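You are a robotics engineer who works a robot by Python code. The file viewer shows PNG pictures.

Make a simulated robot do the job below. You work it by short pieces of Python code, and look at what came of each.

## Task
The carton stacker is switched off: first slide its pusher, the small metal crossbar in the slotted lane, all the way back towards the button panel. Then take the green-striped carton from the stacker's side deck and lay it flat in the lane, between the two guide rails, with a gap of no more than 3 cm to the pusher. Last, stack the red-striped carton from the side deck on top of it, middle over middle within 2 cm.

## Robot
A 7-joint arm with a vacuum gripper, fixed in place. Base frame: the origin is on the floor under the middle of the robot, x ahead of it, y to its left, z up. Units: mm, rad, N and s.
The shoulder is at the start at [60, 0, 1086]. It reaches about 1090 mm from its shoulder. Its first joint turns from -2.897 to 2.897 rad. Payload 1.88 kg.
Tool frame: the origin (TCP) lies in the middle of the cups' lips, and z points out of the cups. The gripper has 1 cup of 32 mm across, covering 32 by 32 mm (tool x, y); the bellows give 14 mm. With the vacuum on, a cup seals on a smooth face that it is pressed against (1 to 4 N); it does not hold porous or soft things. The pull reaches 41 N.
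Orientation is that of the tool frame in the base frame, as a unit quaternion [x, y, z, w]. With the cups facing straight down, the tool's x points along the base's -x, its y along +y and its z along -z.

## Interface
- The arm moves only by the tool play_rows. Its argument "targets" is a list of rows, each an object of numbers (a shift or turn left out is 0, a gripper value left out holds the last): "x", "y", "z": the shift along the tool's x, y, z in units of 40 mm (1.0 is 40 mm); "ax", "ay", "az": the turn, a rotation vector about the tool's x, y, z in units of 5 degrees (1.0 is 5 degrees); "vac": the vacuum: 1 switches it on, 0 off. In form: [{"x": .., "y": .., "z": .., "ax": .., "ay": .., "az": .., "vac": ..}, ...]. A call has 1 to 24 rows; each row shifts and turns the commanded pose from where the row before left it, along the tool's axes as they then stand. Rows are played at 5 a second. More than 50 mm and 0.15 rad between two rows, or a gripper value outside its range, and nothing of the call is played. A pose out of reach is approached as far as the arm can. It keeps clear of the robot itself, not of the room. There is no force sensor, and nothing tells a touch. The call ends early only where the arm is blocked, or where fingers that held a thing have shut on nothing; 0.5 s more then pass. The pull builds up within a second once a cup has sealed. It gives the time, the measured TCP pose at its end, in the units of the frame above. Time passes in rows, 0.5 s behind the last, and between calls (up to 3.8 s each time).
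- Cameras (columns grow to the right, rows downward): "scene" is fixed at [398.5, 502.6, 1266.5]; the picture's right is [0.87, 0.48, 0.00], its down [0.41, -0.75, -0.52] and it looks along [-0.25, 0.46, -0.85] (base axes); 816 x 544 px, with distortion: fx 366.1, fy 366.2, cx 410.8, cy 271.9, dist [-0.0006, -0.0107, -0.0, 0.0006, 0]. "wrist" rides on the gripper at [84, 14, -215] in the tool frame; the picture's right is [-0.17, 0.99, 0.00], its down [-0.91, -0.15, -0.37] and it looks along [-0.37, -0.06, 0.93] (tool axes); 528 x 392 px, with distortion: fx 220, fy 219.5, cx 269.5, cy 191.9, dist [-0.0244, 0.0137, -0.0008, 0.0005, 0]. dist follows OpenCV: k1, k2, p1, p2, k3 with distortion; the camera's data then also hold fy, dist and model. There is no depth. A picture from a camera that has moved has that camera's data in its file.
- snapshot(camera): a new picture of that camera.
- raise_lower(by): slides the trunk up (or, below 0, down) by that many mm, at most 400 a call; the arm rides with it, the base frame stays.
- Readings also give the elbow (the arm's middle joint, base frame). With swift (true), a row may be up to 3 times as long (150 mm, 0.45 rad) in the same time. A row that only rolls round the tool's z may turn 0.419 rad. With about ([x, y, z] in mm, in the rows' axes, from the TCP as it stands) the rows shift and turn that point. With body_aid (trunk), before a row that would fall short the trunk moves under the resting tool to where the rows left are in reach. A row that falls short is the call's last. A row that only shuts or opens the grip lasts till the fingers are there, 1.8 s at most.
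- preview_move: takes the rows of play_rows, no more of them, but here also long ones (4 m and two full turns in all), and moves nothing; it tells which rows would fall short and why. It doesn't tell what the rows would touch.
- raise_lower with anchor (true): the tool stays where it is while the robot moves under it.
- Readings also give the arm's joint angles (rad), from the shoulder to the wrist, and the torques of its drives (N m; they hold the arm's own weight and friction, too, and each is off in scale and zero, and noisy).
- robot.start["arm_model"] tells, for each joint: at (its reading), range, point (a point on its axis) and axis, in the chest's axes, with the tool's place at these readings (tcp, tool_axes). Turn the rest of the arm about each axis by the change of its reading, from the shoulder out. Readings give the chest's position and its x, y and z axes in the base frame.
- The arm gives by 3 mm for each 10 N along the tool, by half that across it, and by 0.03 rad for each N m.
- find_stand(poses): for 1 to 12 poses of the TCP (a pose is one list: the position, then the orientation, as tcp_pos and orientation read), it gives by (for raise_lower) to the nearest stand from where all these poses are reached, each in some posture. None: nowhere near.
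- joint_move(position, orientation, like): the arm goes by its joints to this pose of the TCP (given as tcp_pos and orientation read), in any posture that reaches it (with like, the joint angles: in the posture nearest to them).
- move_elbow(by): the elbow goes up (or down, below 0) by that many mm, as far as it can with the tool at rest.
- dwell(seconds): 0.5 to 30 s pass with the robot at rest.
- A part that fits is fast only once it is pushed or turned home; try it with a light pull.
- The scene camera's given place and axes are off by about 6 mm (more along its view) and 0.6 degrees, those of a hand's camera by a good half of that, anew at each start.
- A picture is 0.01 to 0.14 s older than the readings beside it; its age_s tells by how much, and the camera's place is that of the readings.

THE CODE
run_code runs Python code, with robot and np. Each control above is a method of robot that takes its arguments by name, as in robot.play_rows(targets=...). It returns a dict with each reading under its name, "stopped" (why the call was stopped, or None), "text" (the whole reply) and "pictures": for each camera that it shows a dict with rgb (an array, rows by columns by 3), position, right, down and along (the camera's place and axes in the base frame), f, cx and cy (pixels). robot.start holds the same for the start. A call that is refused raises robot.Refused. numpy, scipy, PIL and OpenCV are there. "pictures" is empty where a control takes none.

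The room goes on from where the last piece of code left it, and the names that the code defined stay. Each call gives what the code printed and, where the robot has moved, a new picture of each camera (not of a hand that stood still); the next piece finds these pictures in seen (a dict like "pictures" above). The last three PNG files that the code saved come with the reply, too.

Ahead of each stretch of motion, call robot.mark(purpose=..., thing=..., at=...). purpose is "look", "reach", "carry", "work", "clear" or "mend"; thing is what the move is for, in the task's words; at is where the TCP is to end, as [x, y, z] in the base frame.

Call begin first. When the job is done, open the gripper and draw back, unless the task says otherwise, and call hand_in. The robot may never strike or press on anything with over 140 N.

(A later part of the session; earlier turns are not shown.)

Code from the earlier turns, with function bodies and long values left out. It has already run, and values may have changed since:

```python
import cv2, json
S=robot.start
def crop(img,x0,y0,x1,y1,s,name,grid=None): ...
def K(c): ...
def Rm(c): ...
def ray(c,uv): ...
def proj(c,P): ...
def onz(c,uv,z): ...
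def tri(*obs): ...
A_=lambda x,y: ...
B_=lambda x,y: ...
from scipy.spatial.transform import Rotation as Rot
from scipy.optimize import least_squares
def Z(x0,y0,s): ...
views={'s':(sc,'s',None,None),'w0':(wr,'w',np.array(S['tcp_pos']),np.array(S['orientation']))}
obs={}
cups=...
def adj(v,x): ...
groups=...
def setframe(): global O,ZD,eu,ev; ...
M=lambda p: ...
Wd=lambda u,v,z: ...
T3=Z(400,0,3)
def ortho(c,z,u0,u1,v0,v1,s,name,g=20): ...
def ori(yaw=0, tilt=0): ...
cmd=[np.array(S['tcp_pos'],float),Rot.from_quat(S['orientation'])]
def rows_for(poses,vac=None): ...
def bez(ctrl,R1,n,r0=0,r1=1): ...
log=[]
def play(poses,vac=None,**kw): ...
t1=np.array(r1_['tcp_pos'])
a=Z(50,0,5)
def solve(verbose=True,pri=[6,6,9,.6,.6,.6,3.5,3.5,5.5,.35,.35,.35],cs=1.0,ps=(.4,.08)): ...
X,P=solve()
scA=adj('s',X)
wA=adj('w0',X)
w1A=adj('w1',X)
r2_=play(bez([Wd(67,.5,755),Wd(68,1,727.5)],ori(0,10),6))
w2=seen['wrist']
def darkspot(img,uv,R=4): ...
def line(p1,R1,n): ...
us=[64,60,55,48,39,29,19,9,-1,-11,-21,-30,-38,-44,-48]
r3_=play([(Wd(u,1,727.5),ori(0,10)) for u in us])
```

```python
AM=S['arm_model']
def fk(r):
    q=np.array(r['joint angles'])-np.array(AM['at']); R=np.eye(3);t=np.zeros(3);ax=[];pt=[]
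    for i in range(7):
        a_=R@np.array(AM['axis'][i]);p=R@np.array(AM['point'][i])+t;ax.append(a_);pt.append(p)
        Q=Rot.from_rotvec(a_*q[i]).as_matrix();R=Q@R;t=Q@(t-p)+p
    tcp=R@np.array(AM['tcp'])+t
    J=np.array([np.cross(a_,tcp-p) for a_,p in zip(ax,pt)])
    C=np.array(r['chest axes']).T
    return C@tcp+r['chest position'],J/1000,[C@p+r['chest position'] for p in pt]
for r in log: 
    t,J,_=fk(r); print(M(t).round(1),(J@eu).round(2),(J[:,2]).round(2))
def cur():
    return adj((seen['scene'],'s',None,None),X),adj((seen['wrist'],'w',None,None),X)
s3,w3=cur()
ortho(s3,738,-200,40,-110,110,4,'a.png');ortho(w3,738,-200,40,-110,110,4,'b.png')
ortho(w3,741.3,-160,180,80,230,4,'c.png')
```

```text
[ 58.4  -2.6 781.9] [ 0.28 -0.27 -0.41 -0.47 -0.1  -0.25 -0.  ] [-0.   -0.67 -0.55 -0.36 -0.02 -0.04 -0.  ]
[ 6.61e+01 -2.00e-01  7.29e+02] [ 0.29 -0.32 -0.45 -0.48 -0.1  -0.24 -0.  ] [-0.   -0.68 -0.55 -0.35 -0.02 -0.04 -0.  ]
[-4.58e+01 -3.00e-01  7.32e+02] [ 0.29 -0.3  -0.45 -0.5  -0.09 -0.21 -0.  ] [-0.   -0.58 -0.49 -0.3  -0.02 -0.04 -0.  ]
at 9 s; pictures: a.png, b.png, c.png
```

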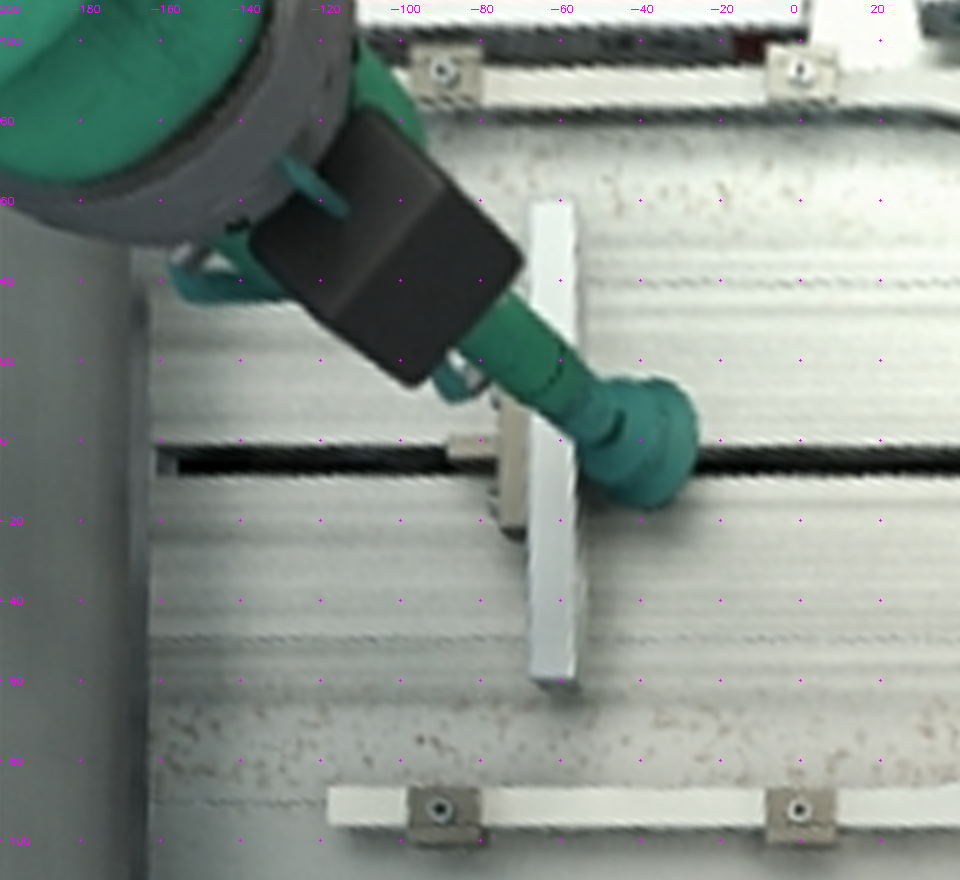

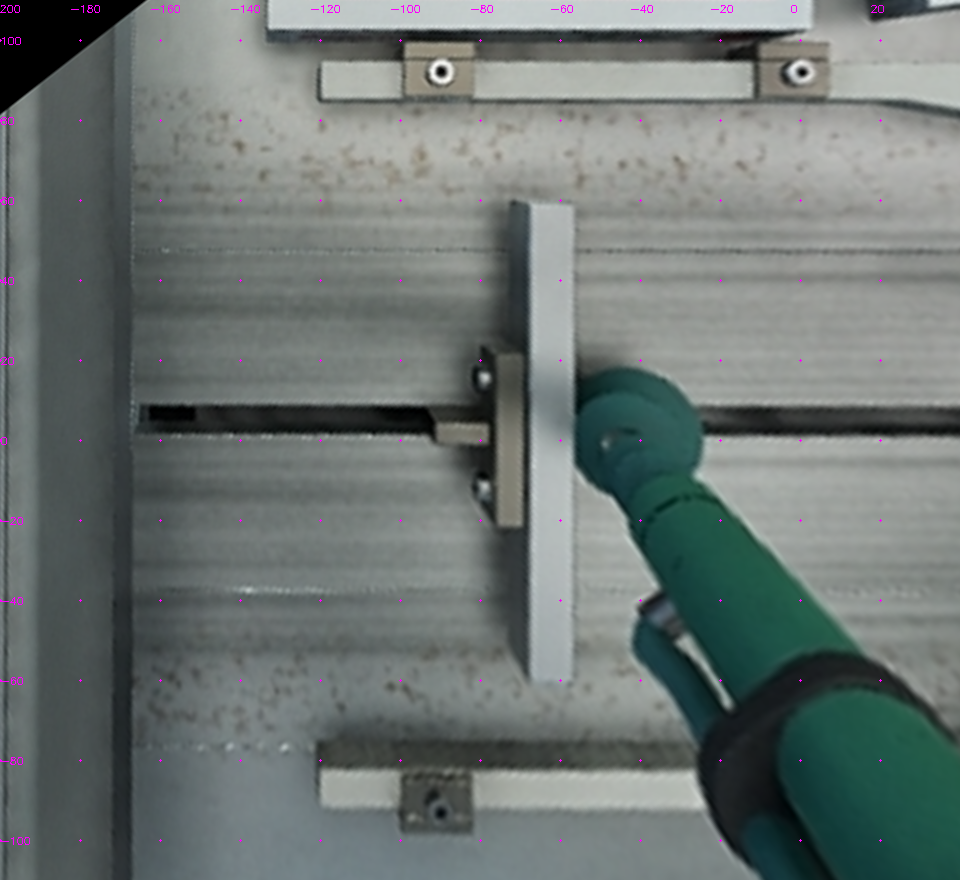

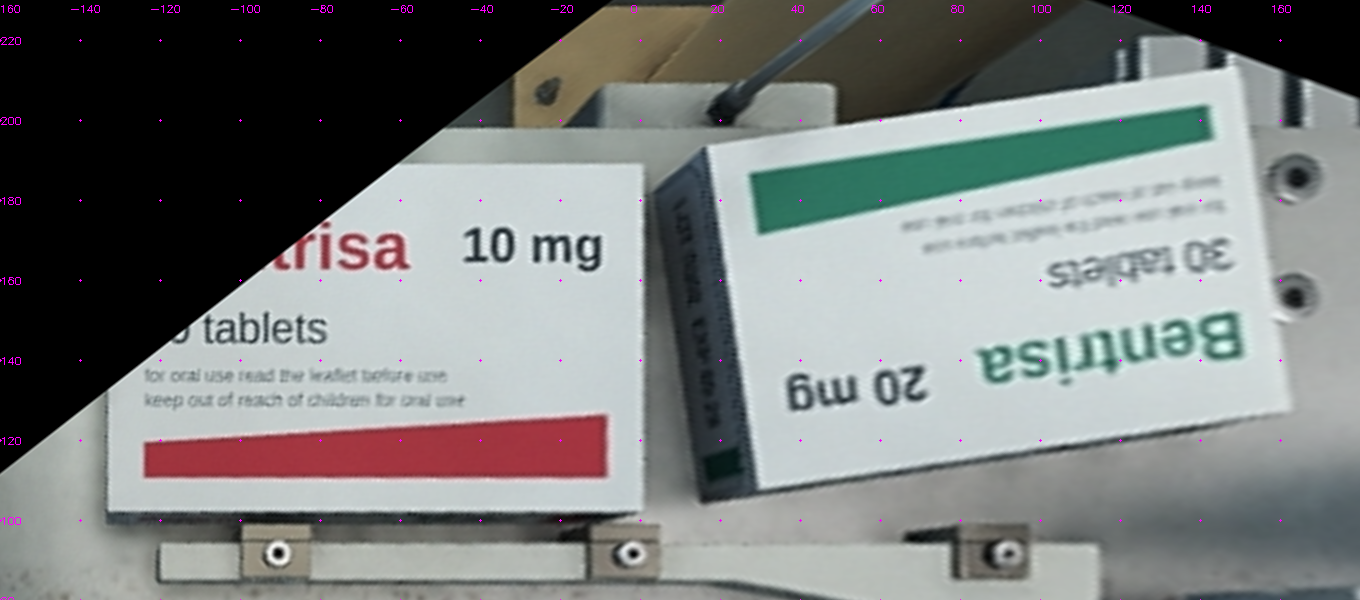

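```python
def force(r):
    _,J,_=fk(r); j=J@eu; tau=r['joint torques']; return round(-tau[4]/j[4],1),round(-tau[5]/j[5],1)
def slide(u1,step=5):
    u0,_,z0=M(cmd[0]); n=int(np.ceil(abs(u1-u0)/step))
    r=play([(Wd(u0+(u1-u0)*k/n,1,z0+(726.3-z0)*k/n),ori(0,10)) for k in range(1,n+1)])
    print('force',force(r)); return r
print(force(r3_))
for u in (-76,-96):
    r=slide(u,6)
    if r['stopped'] or force(r)[1]>13: break
s4,w4=cur();ortho(w4,738,-200,40,-110,110,4,'b.png')
```

```text
(np.float64(10.6), np.float64(7.9))
stopped None t 10.2 cmd [-76.    1.  726.3] meas [-71.6   2.4 728.4] rot err [ 0.71 -0.06  0.16] 
 q [-1.381, 0.391, 0.665, 1.52, -0.363, 0.487, 1.466] tau [-4.1, -17.37, -9.29, -2.48, 0.99, 1.77, 0.11]
force (np.float64(11.2), np.float64(8.8))
stopped None t 11.5 cmd [-96.    1.  726.3] meas [-93.7   1.8 728.7] rot err [ 0.48 -0.06  0.14] 
 q [-1.405, 0.349, 0.689, 1.562, -0.377, 0.463, 1.518] tau [-3.67, -16.72, -9.7, -2.88, 0.92, 1.66, 0.09]
force (np.float64(10.4), np.float64(8.6))
at 12 s; pictures: scene, wrist, b.png
```

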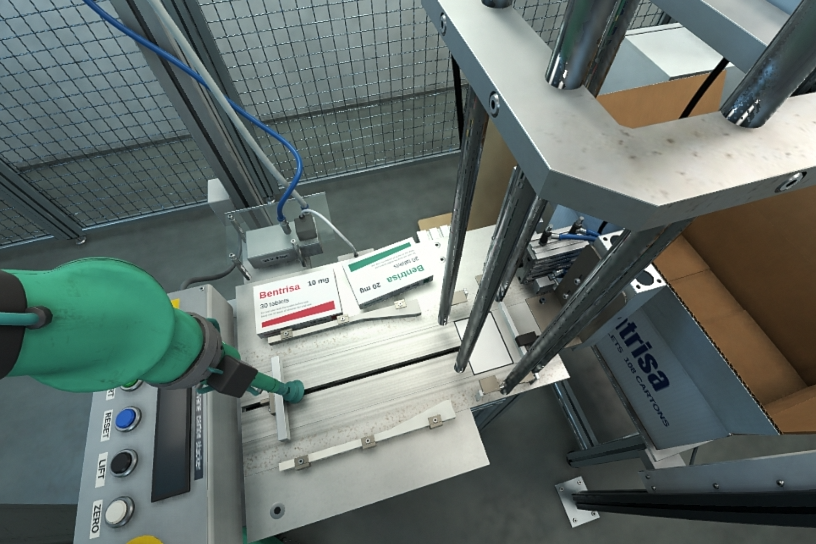

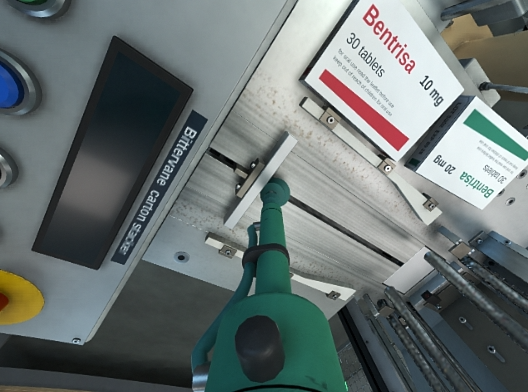

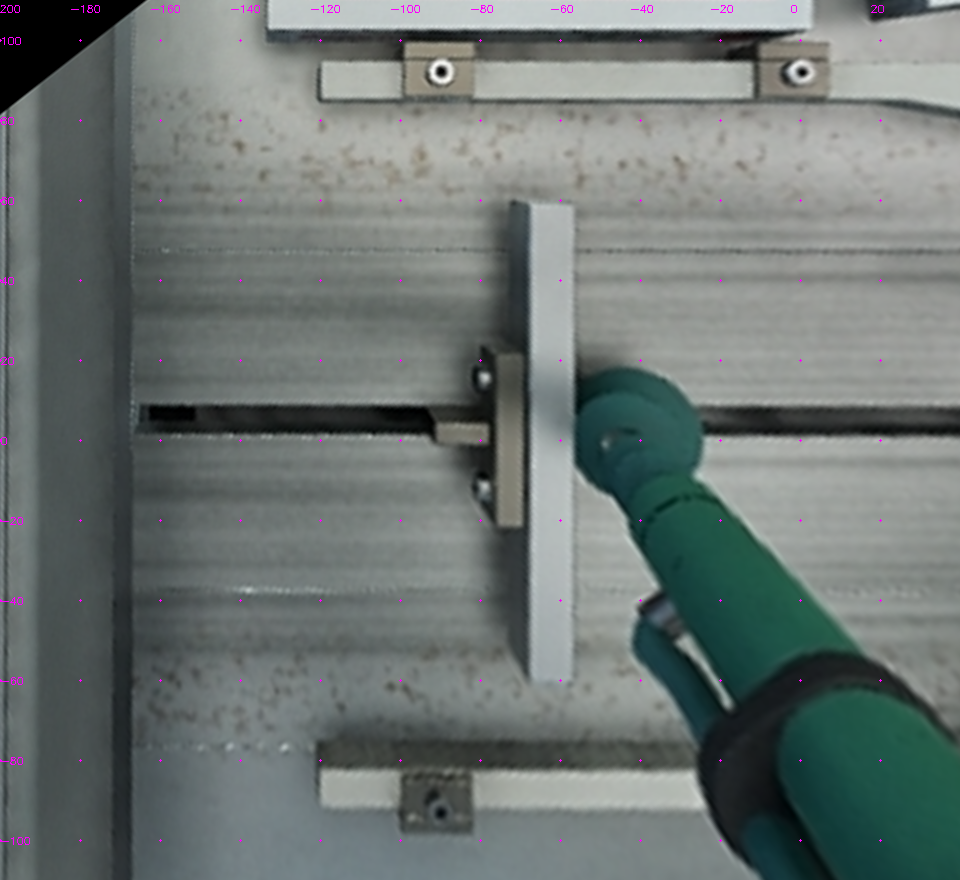

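```python
s4,w4=cur();ortho(w4,738,-200,40,-110,110,4,'b.png')
for u in (-110,-122):
    r=slide(u,4)
    if r['stopped'] or force(r)[1]>13: break
```

```text
stopped None t 12.6 cmd [-110.     1.   726.3] meas [-95.1   1.6 731.1] rot err [ 1.28 -0.42  0.4 ] 
 q [-1.414, 0.325, 0.705, 1.578, -0.396, 0.442, 1.553] tau [-13.44, -12.28, -2.78, 6.12, 3.29, 4.74, 0.15]
force (np.float64(38.0), np.float64(25.5))
at 13 s; pictures: scene, wrist, b.png
```

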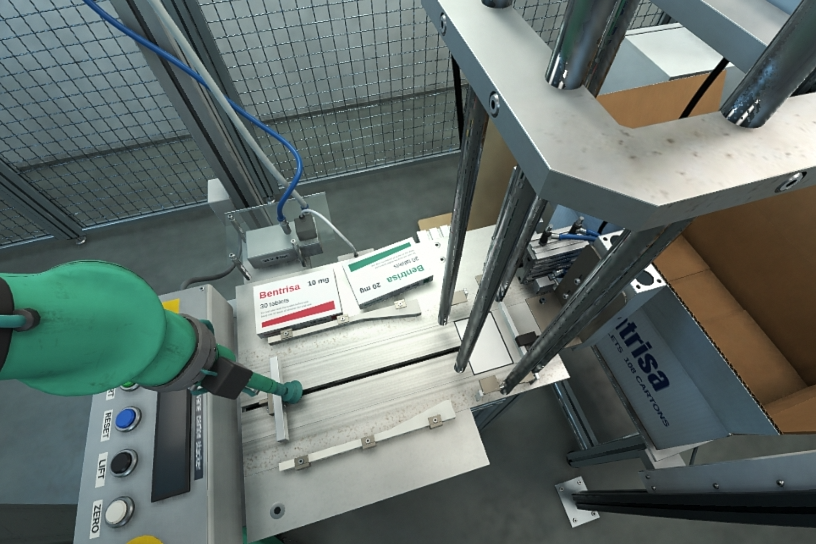

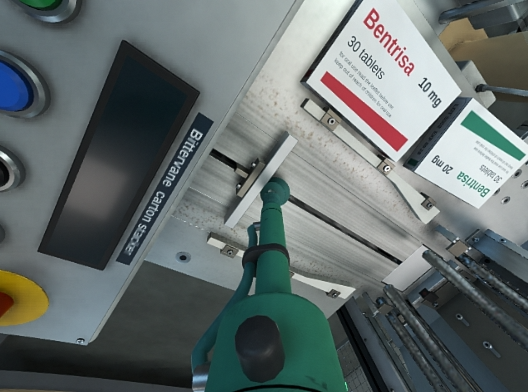

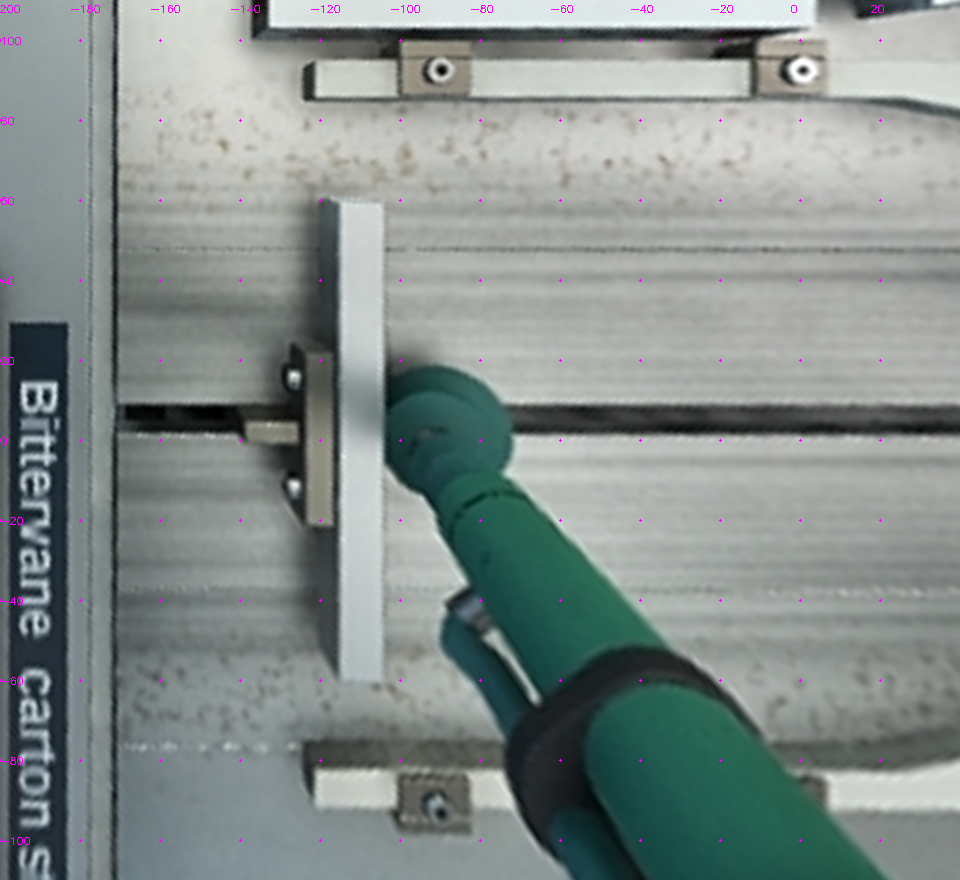

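```python
s5,w5=cur();ortho(s5,738,-200,40,-110,110,4,'a.png')
def Jat(r,h):
    q=np.array(r['joint angles'])-np.array(AM['at']); R=np.eye(3);t=np.zeros(3);ax=[];pt=[]
    for i in range(7):
        a_=R@np.array(AM['axis'][i]);p=R@np.array(AM['point'][i])+t;ax.append(a_);pt.append(p)
        Q=Rot.from_rotvec(a_*q[i]).as_matrix();R=Q@R;t=Q@(t-p)+p
    tcp=R@np.array(AM['tcp'])+t-h*ax[6]
    return np.array([np.cross(a_,tcp-p) for a_,p in zip(ax,pt)])/1000
dt=np.array(log[-1]['joint torques'])-np.array(log[-2]['joint torques']); w=np.array([1,1,1,1,5,5,5])
for h in (0,30,75,150,215):
    J=Jat(log[-1],h);F,res,_,_=np.linalg.lstsq(J*w[:,None],dt*w,rcond=None);print(h,np.round([F@eu,F@ev,F[2]],1),res)
rr1=tri((scA,A_(890,448)),(wA,B_(718,756)))[0]; rr2=tri((scA,A_(957,637)),(wA,B_(614,857)))[0]
print(M(rr1),M(rr2))
for z in (1160,1170,1180): print(z,proj(scA,[[*rr1[:2],z],[*rr2[:2],z]]).round().tolist(),[M(onz(scA,T3(*p),z)).round()[:2].tolist() for p in [(103,0),(452,506),(775,618),(1248,497)]])
G=(89.7,160.5);RD=(-66.1,145.5)
ps=bez([Wd(-55,1,724),Wd(-95,-5,790),Wd(-20,70,830),Wd(*G,810),Wd(*G,790),Wd(*G,747)],ori(0,0),18,.08,.8)
for p,R in ps: print(M(p).round(1),M(p-306*R.as_matrix()[:,2]).round())
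```

```text
0 [-23.2   6.3   2. ] [0.53005892]
30 [-25.    6.3   2.3] [0.47311857]
75 [-28.1   6.    3. ] [3.4770901]
150 [-34.9   3.8   4.7] [24.57066404]
215 [-42.7  -1.5   6.6] [83.13422184]
[148.87287284  38.6169771  748.94921445] [148.88037889 -37.52786104 748.79424707]
1160 [[491.0, 42.0], [552.0, 122.0]] [[133.0, 99.0], [133.0, -66.0], [166.0, -98.0], [250.0, -97.0]]
1170 [[494.0, 23.0], [559.0, 103.0]] [[125.0, 76.0], [125.0, -75.0], [155.0, -104.0], [232.0, -103.0]]
1180 [[498.0, 3.0], [567.0, 82.0]] [[117.0, 53.0], [117.0, -84.0], [144.0, -110.0], [214.0, -109.0]]
[-103.5    1.   726.5] [-1.570e+02  1.000e+00  1.028e+03]
[-93.5   1.1 729.2] [-1.470e+02  1.000e+00  1.031e+03]
[-83.1   2.7 738.1] [-135.    3. 1040.]
[-73.8   7.9 751. ] [-122.    8. 1053.]
[-63.7  17.1 764.6] [-107.   17. 1067.]
[-51.5  29.4 776.8] [ -90.   29. 1080.]
[-37.3  43.9 786.8] [ -71.   44. 1091.]
[-21.4  59.7 794.3] [ -49.   60. 1099.]
[ -4.4  76.1 799.4] [ -27.   76. 1105.]
[ 13.   92.6 802.1] [  -4.   93. 1108.]
[ 30.4 108.6 802.5] [  19.  109. 1108.]
[ 47.2 123.7 800.5] [  41.  124. 1106.]
[ 62.7 137.4 796. ] [  62.  137. 1102.]
[ 76.  148.9 788.2] [  76.  149. 1094.]
[ 85.2 156.8 776.8] [  85.  157. 1083.]
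[ 89.  159.9 763.9] [  89.  160. 1070.]
[ 89.7 160.5 753.5] [  90.  160. 1060.]
[ 89.7 160.5 747. ] [  90.  160. 1053.]
at 13 s; pictures: a.png
```

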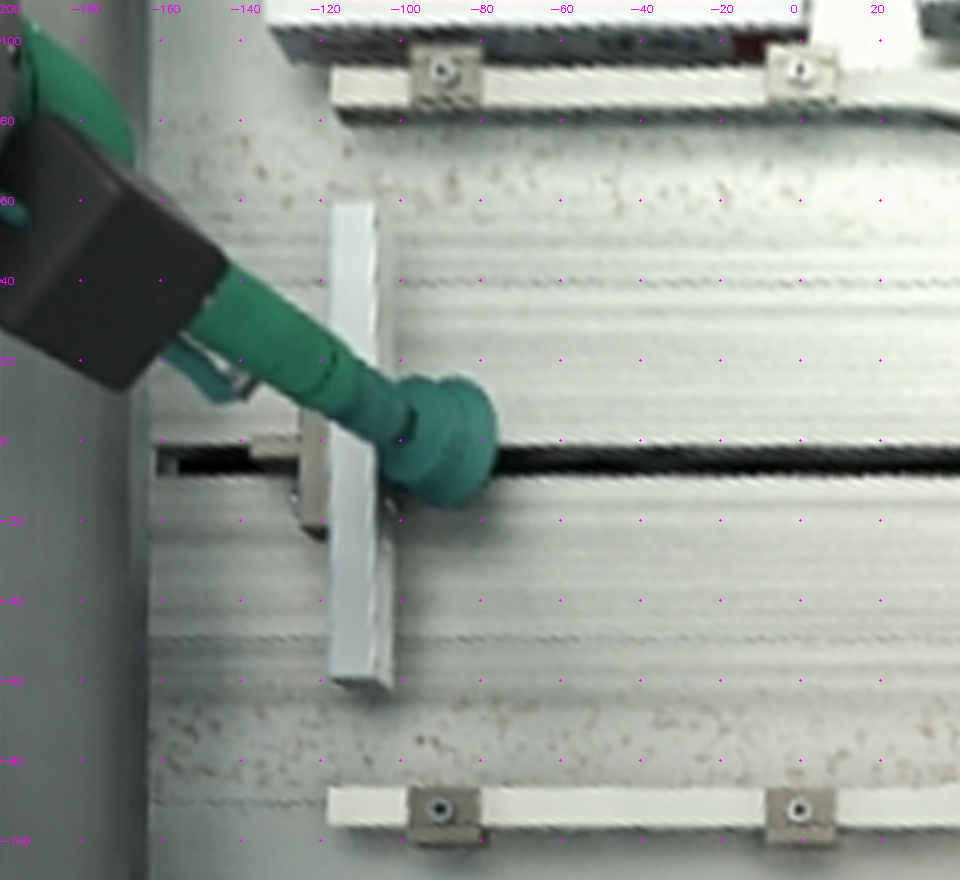

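```python
def play(poses,vac=None,vac_from=0,**kw):
    rows=rows_for(poses)
    if vac is not None:
        for r_ in rows[vac_from:]: r_['vac']=vac
    r=robot.play_rows(targets=rows,**kw); log.append(r)
    cmd[0],cmd[1]=poses[-1]
    print('cmd',M(cmd[0]).round(1),'meas',M(r['tcp_pos']).round(1),'rot err',np.degrees((Rot.from_quat(r['orientation'])*cmd[1].inv()).as_rotvec()).round(2),'stopped',r['stopped']);print(r['text'])
    return r
robot.mark(purpose='reach',thing='green-striped carton',at=[float(t) for t in Wd(*G,736.5)])
ps=bez([Wd(-45,1,720),Wd(-95,-5,785),Wd(-20,70,820),Wd(*G,805),Wd(*G,790),Wd(*G,745)],ori(0,0),17,.1,.8)
ps+=[(Wd(*G,z),ori(0,0)) for z in (740,736.5)]
r=play(ps,vac=1,vac_from=17)
```

```text
cmd [ 89.7 160.5 736.5] meas [ 87.8 159.2 739.9] rot err [-0.11  0.   -0.11] stopped None
clock: 16.9
tcp_pos: [194.9, 764.2, 739.9]
orientation: [0.001, 1.0, -0.001, 0.0]
joint angles: [-1.396, 1.408, -0.003, 0.443, -0.452, 1.541, 0.944]
joint torques: [-1.7, -0.03, 6.41, 5.53, 0.18, -0.13, 0.15]
elbow: [129.2, 391.2, 1115.5]
joints allow a turn about the tool's z of: [2.094, -3.84]
trunk travel left (down, up): [-529.0, 61.0]
chest position: [-0.8, 0.5, 1085.5]
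chest axes: [[1.0, 0.0, 0.0006], [0.0, 1.0, -0.0003], [-0.0006, 0.0003, 1.0]]
at 17 s; pictures: scene, wrist
```

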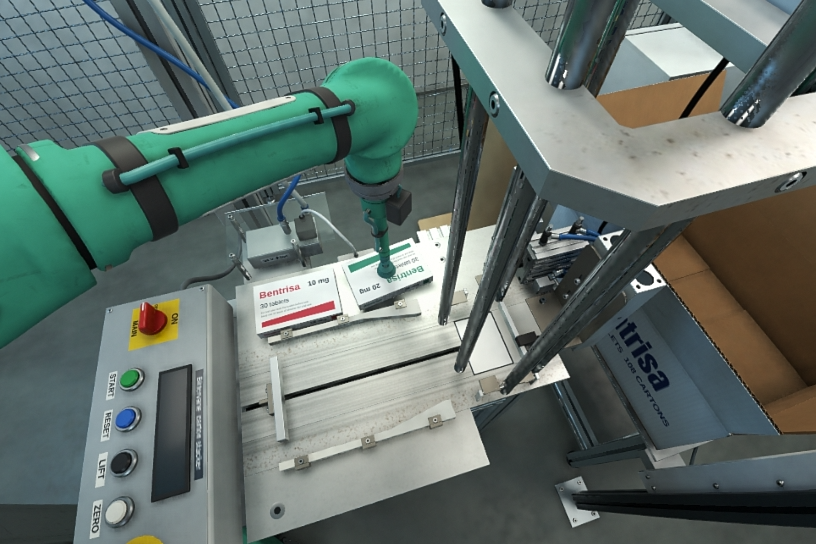

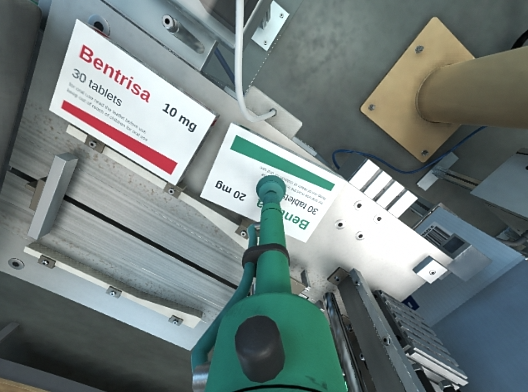

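```python
r=robot.snapshot(camera='wrist');print(r['text'],{k:v for k,v in r['pictures']['wrist'].items() if k!='rgb'})
s6,w6=cur();print(seen['wrist']['position'])
ortho(w6,741.3,-160,200,-100,230,3.5,'a.png');ortho(s6,741.3,-160,200,-100,230,3.5,'b.png')
crop(s6['rgb'],330,190,450,320,8,'c.png',10)
```

```text
taken {'position': array([109.1, 777.2, 955.1]), 'right': array([ 0.1674,  0.9859, -0.0014]), 'down': array([ 0.9133, -0.1545,  0.3768]), 'along': array([ 0.3712, -0.0644, -0.9263]), 'f': 220.0, 'cx': 269.5, 'cy': 191.9, 'fy': 219.5, 'dist': array([-0.0244,  0.0137, -0.0008,  0.0005,  0.    ]), 'model': 'radial', 'age_s': 0.039}
[109.1 777.2 955.1]
at 17 s; pictures: a.png, b.png, c.png
```

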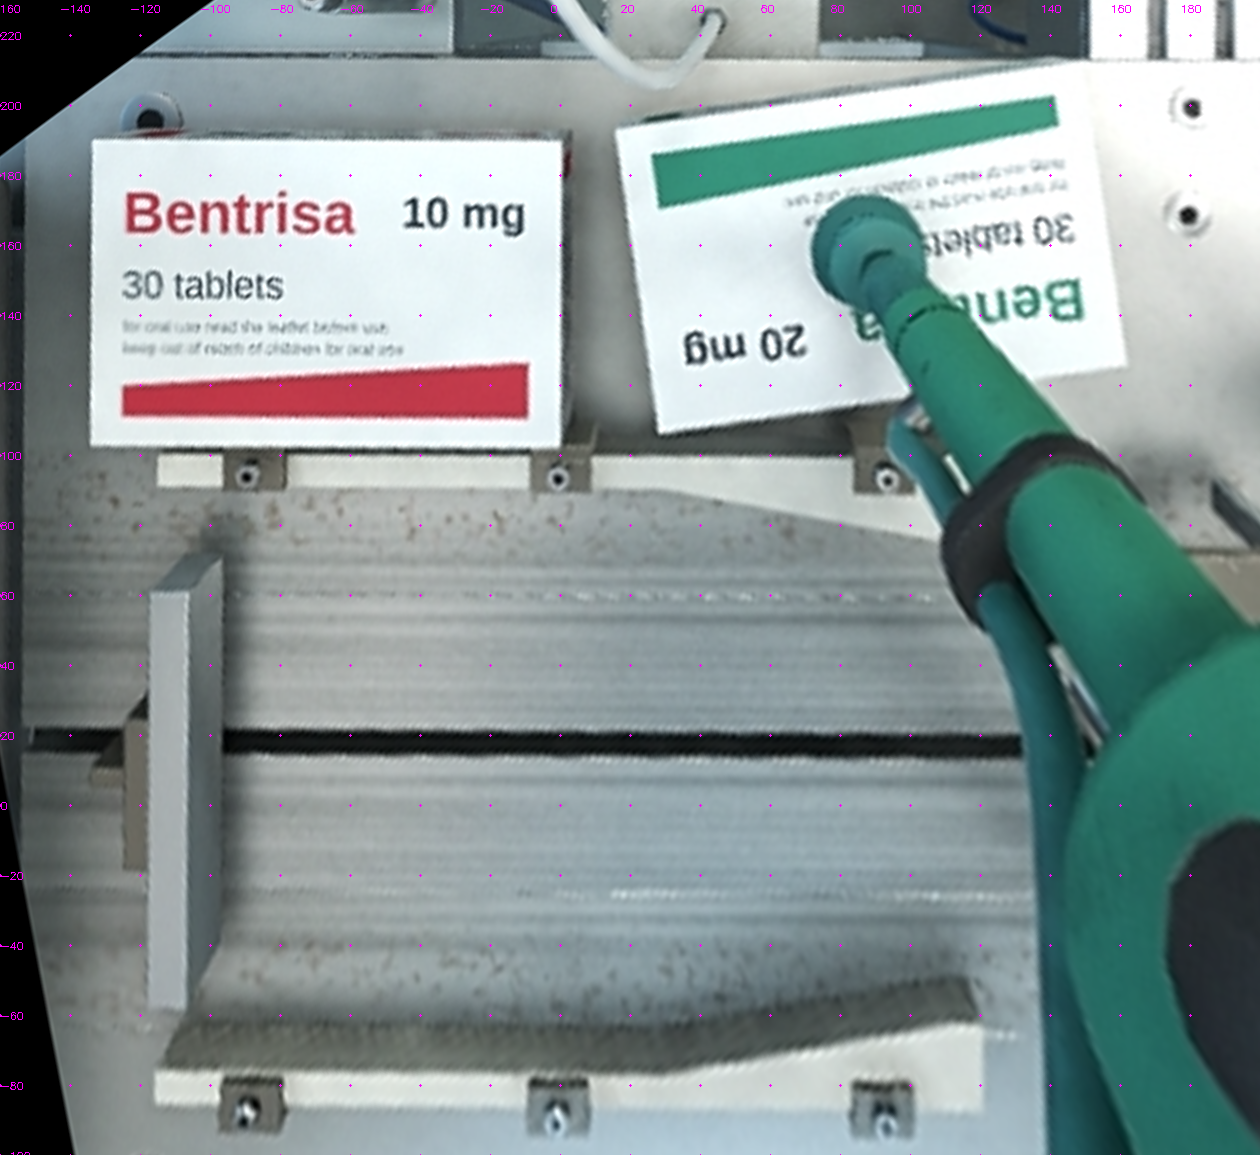

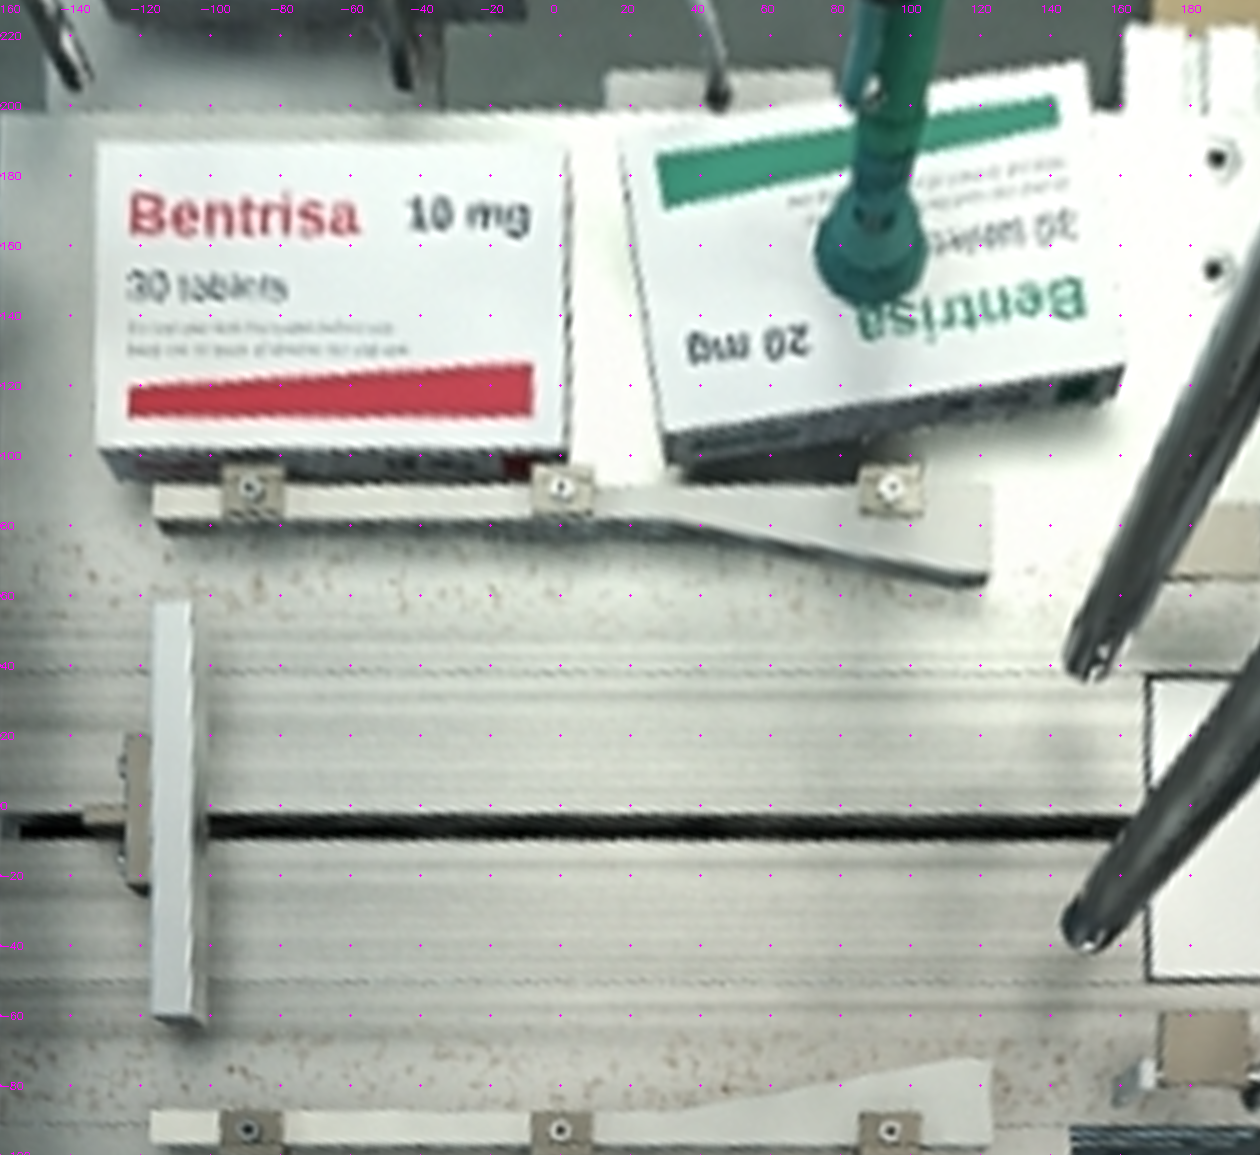

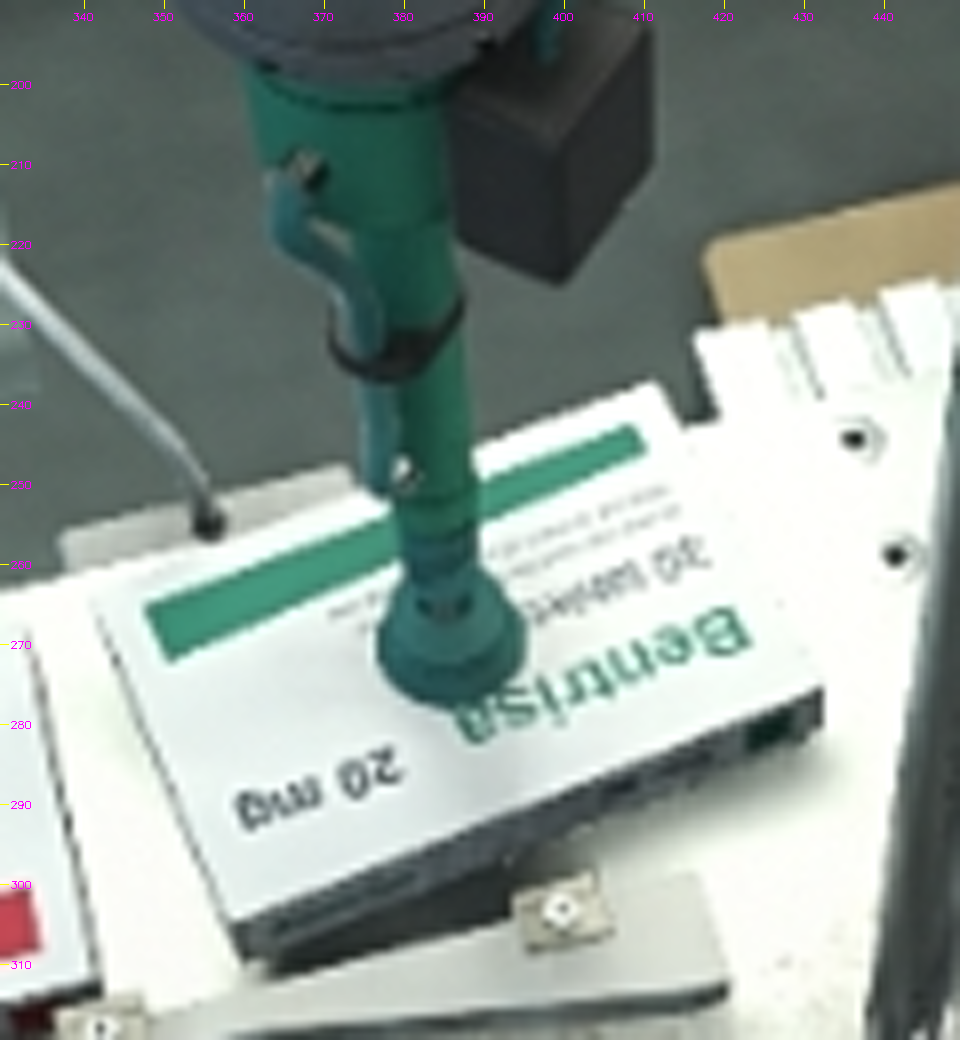

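```python
L=(-51,0)
robot.mark(purpose='carry',thing='green-striped carton',at=[float(t) for t in Wd(*L,740)])
ps=bez([Wd(*G,790),Wd(*G,815),Wd(10,90,815),Wd(*L,810),Wd(*L,766)],ori(81.5,0),20,.12,.92)
print([round(np.degrees((ps[i][1].inv()*ps[i+1][1]).magnitude()),1) for i in range(len(ps)-1)]);print([M(p).round().tolist() for p,_ in ps])
r=play(ps,vac=1)
```

```text
[np.float64(0.0), np.float64(0.0), np.float64(0.8), np.float64(5.3), np.float64(5.8), np.float64(6.3), np.float64(6.6), np.float64(6.9), np.float64(7.0), np.float64(7.0), np.float64(6.9), np.float64(6.6), np.float64(6.3), np.float64(5.8), np.float64(5.3), np.float64(4.6), np.float64(0.3), np.float64(0.0), np.float64(0.0)]
[[90.0, 160.0, 741.0], [90.0, 160.0, 749.0], [89.0, 160.0, 759.0], [87.0, 158.0, 771.0], [82.0, 154.0, 784.0], [74.0, 145.0, 794.0], [63.0, 134.0, 800.0], [51.0, 121.0, 804.0], [38.0, 108.0, 806.0], [25.0, 94.0, 807.0], [13.0, 80.0, 807.0], [1.0, 66.0, 806.0], [-10.0, 52.0, 804.0], [-21.0, 40.0, 801.0], [-30.0, 28.0, 797.0], [-38.0, 17.0, 792.0], [-45.0, 9.0, 785.0], [-49.0, 3.0, 778.0], [-51.0, 0.0, 771.0], [-51.0, -0.0, 766.0]]
cmd [-51.  -0. 766.] meas [-5.160e+01  6.000e-01  7.658e+02] rot err [-0.16  0.01 -0.26] stopped None
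clock: 22.1
tcp_pos: [208.7, 553.5, 765.8]
orientation: [-0.651, 0.759, -0.001, -0.001]
joint angles: [-1.306, 0.536, 0.461, 1.417, -0.223, 0.85, -0.333]
joint torques: [-0.52, -0.47, 3.83, 3.55, 0.03, 0.02, 0.09]
elbow: [135.7, 275.4, 1333.1]
joints allow a turn about the tool's z of: [3.316, -2.618]
trunk travel left (down, up): [-529.0, 61.0]
chest position: [-0.8, 0.7, 1085.5]
chest axes: [[1.0, 0.0, 0.0006], [0.0, 1.0, -0.0004], [-0.0006, 0.0004, 1.0]]
at 22 s; pictures: scene, wrist
```

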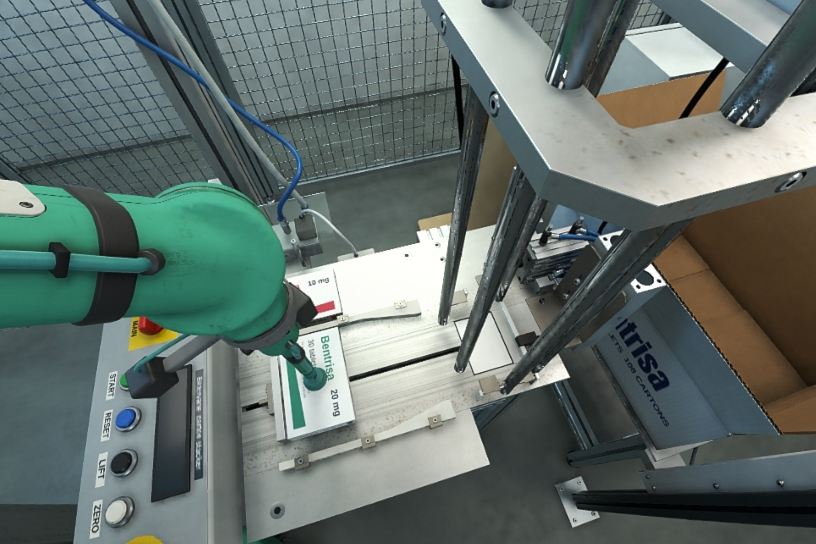

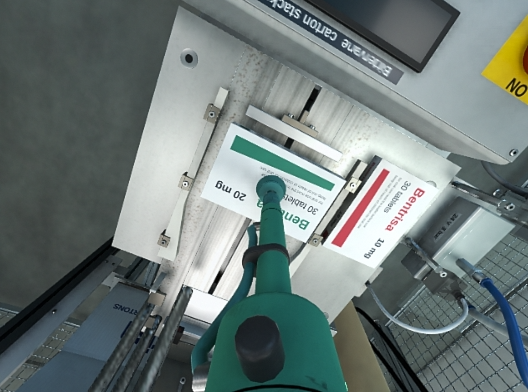

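```python
s7,w7=cur()
ortho(w7,766,-160,40,-110,110,4,'a.png');ortho(s7,766,-160,40,-110,110,4,'b.png');ortho(w7,741,-160,40,-110,210,3.5,'c.png')
```

```text
at 22 s; pictures: a.png, b.png, c.png
```

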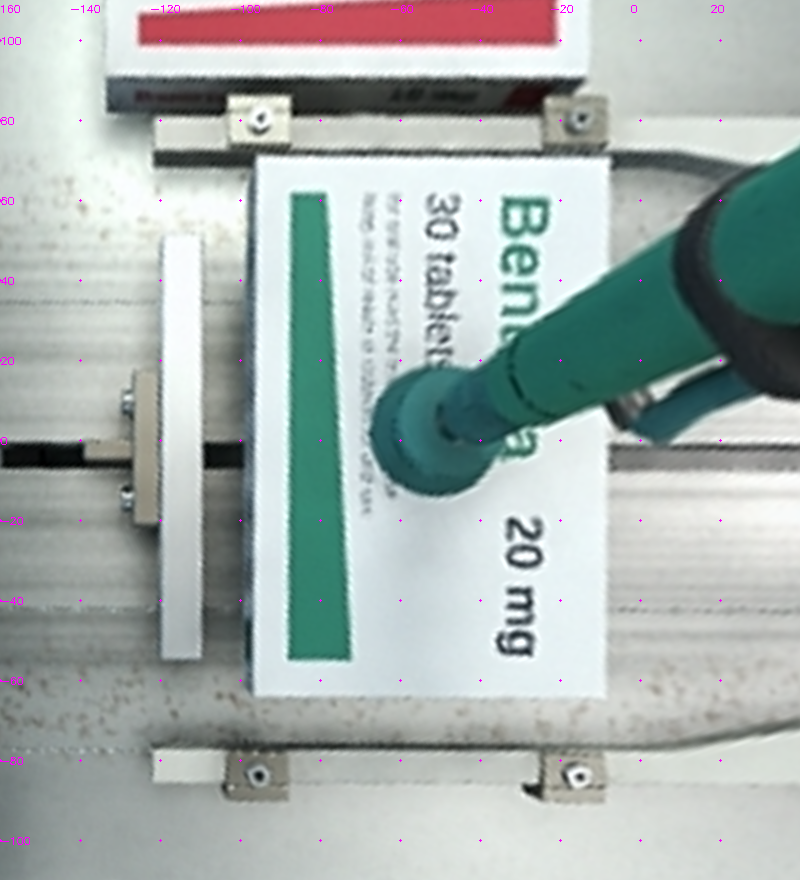

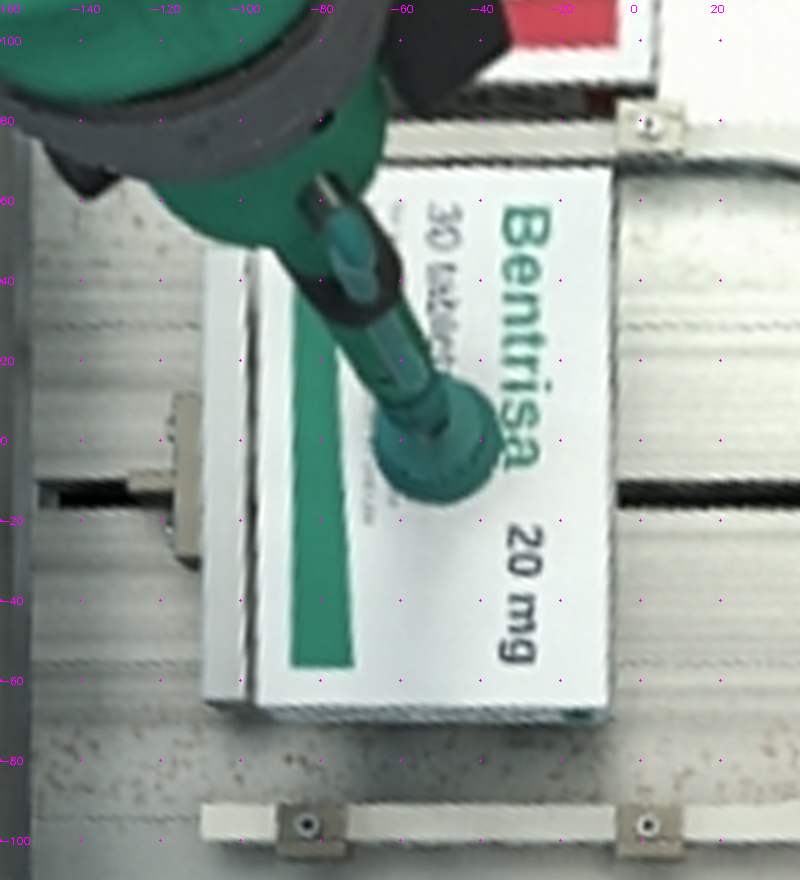

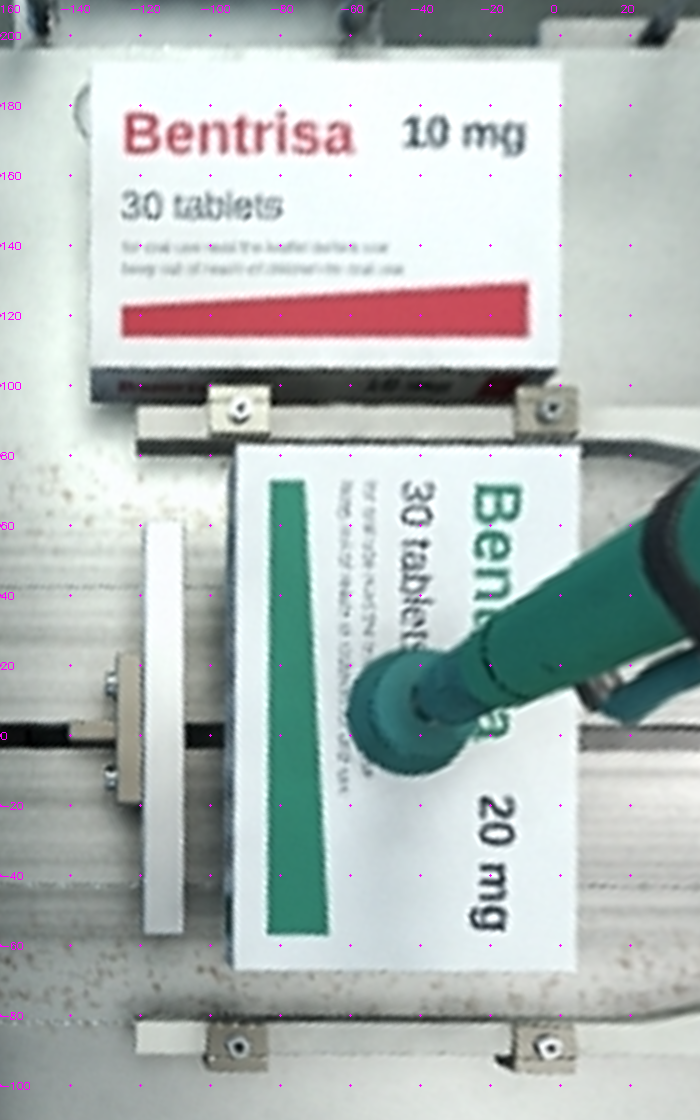

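```python
L=(-50.5,-1)
robot.mark(purpose='carry',thing='green-striped carton',at=[float(t) for t in Wd(*L,739.3)])
ps=bez([Wd(*L,750),Wd(*L,739.3)],ori(81.5,0),5); ps+=[ps[-1]]*2
r=play(ps,vac=0,vac_from=6)
```

```text
cmd [-50.5  -1.  739.3] meas [-52.4  -3.1 738.3] rot err [-0.17 -0.15  0.15] stopped None
clock: 24.6
tcp_pos: [210.8, 550.3, 738.3]
orientation: [-0.654, 0.757, -0.002, 0.0]
joint angles: [-1.306, 0.569, 0.482, 1.405, -0.209, 0.799, -0.328]
joint torques: [-0.94, -24.17, -14.85, -7.93, 0.06, 0.1, 0.07]
elbow: [139.7, 290.1, 1317.8]
joints allow a turn about the tool's z of: [3.316, -2.618]
trunk travel left (down, up): [-529.0, 61.0]
chest position: [-0.5, 0.8, 1085.4]
chest axes: [[1.0, 0.0, 0.0001], [0.0, 1.0, -0.0015], [-0.0001, 0.0015, 1.0]]
at 25 s; pictures: scene, wrist
```

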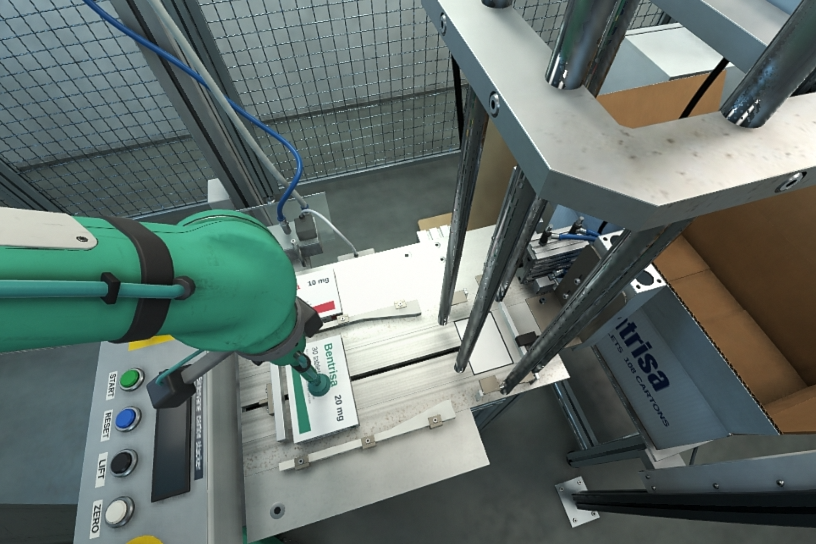

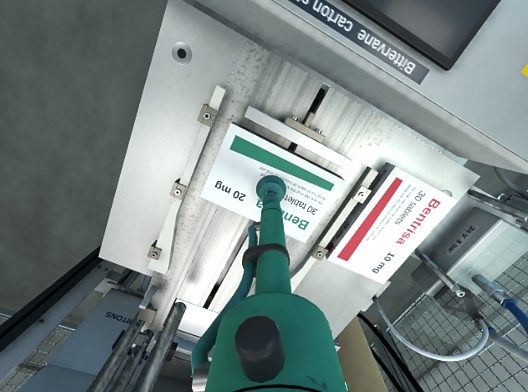

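```python
RD=(-66,146)
robot.mark(purpose='reach',thing='red-striped carton',at=[float(t) for t in Wd(*RD,737)])
ps=bez([Wd(*L,780),Wd(*L,800),Wd(*RD,800),Wd(*RD,780),Wd(*RD,745)],ori(81.5,0),12)
ps+=[(Wd(*RD,z),ori(81.5,0)) for z in (740,737)]
r=play(ps,vac=1,vac_from=12)
```

```text
cmd [-66. 146. 737.] meas [-70.  145.8 739.4] rot err [ 0.16 -0.01  0.22] stopped None
clock: 27.7
tcp_pos: [92.9, 643.0, 739.4]
orientation: [-0.654, 0.756, 0.001, 0.001]
joint angles: [-1.517, 0.766, 0.382, 1.161, -0.253, 0.965, -0.169]
joint torques: [-1.32, 2.07, 6.01, 5.03, 0.1, 0.29, 0.12]
elbow: [77.5, 333.4, 1274.0]
joints allow a turn about the tool's z of: [3.142, -2.793]
trunk travel left (down, up): [-529.0, 61.0]
chest position: [-0.7, -0.3, 1085.6]
chest axes: [[1.0, 0.0, 0.0006], [0.0, 1.0, -0.0001], [-0.0006, 0.0001, 1.0]]
at 28 s; pictures: scene, wrist
```

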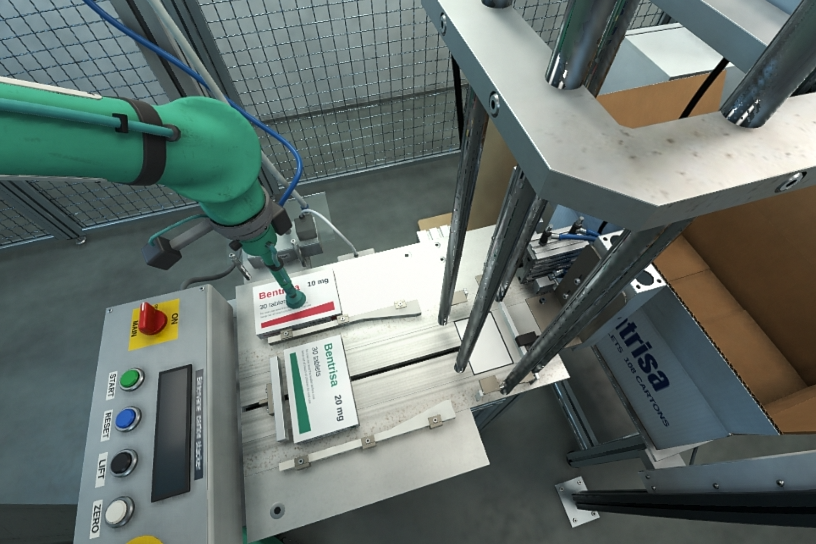

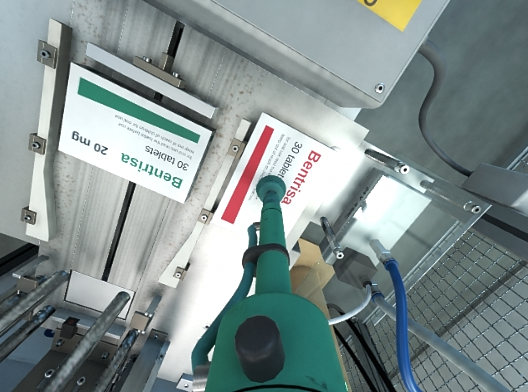

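```python
s8,w8=cur()
ortho(w8,741,-190,40,-110,250,3,'a.png');ortho(s8,741,-190,40,-110,250,3,'b.png')
```

```text
at 28 s; pictures: a.png, b.png
```

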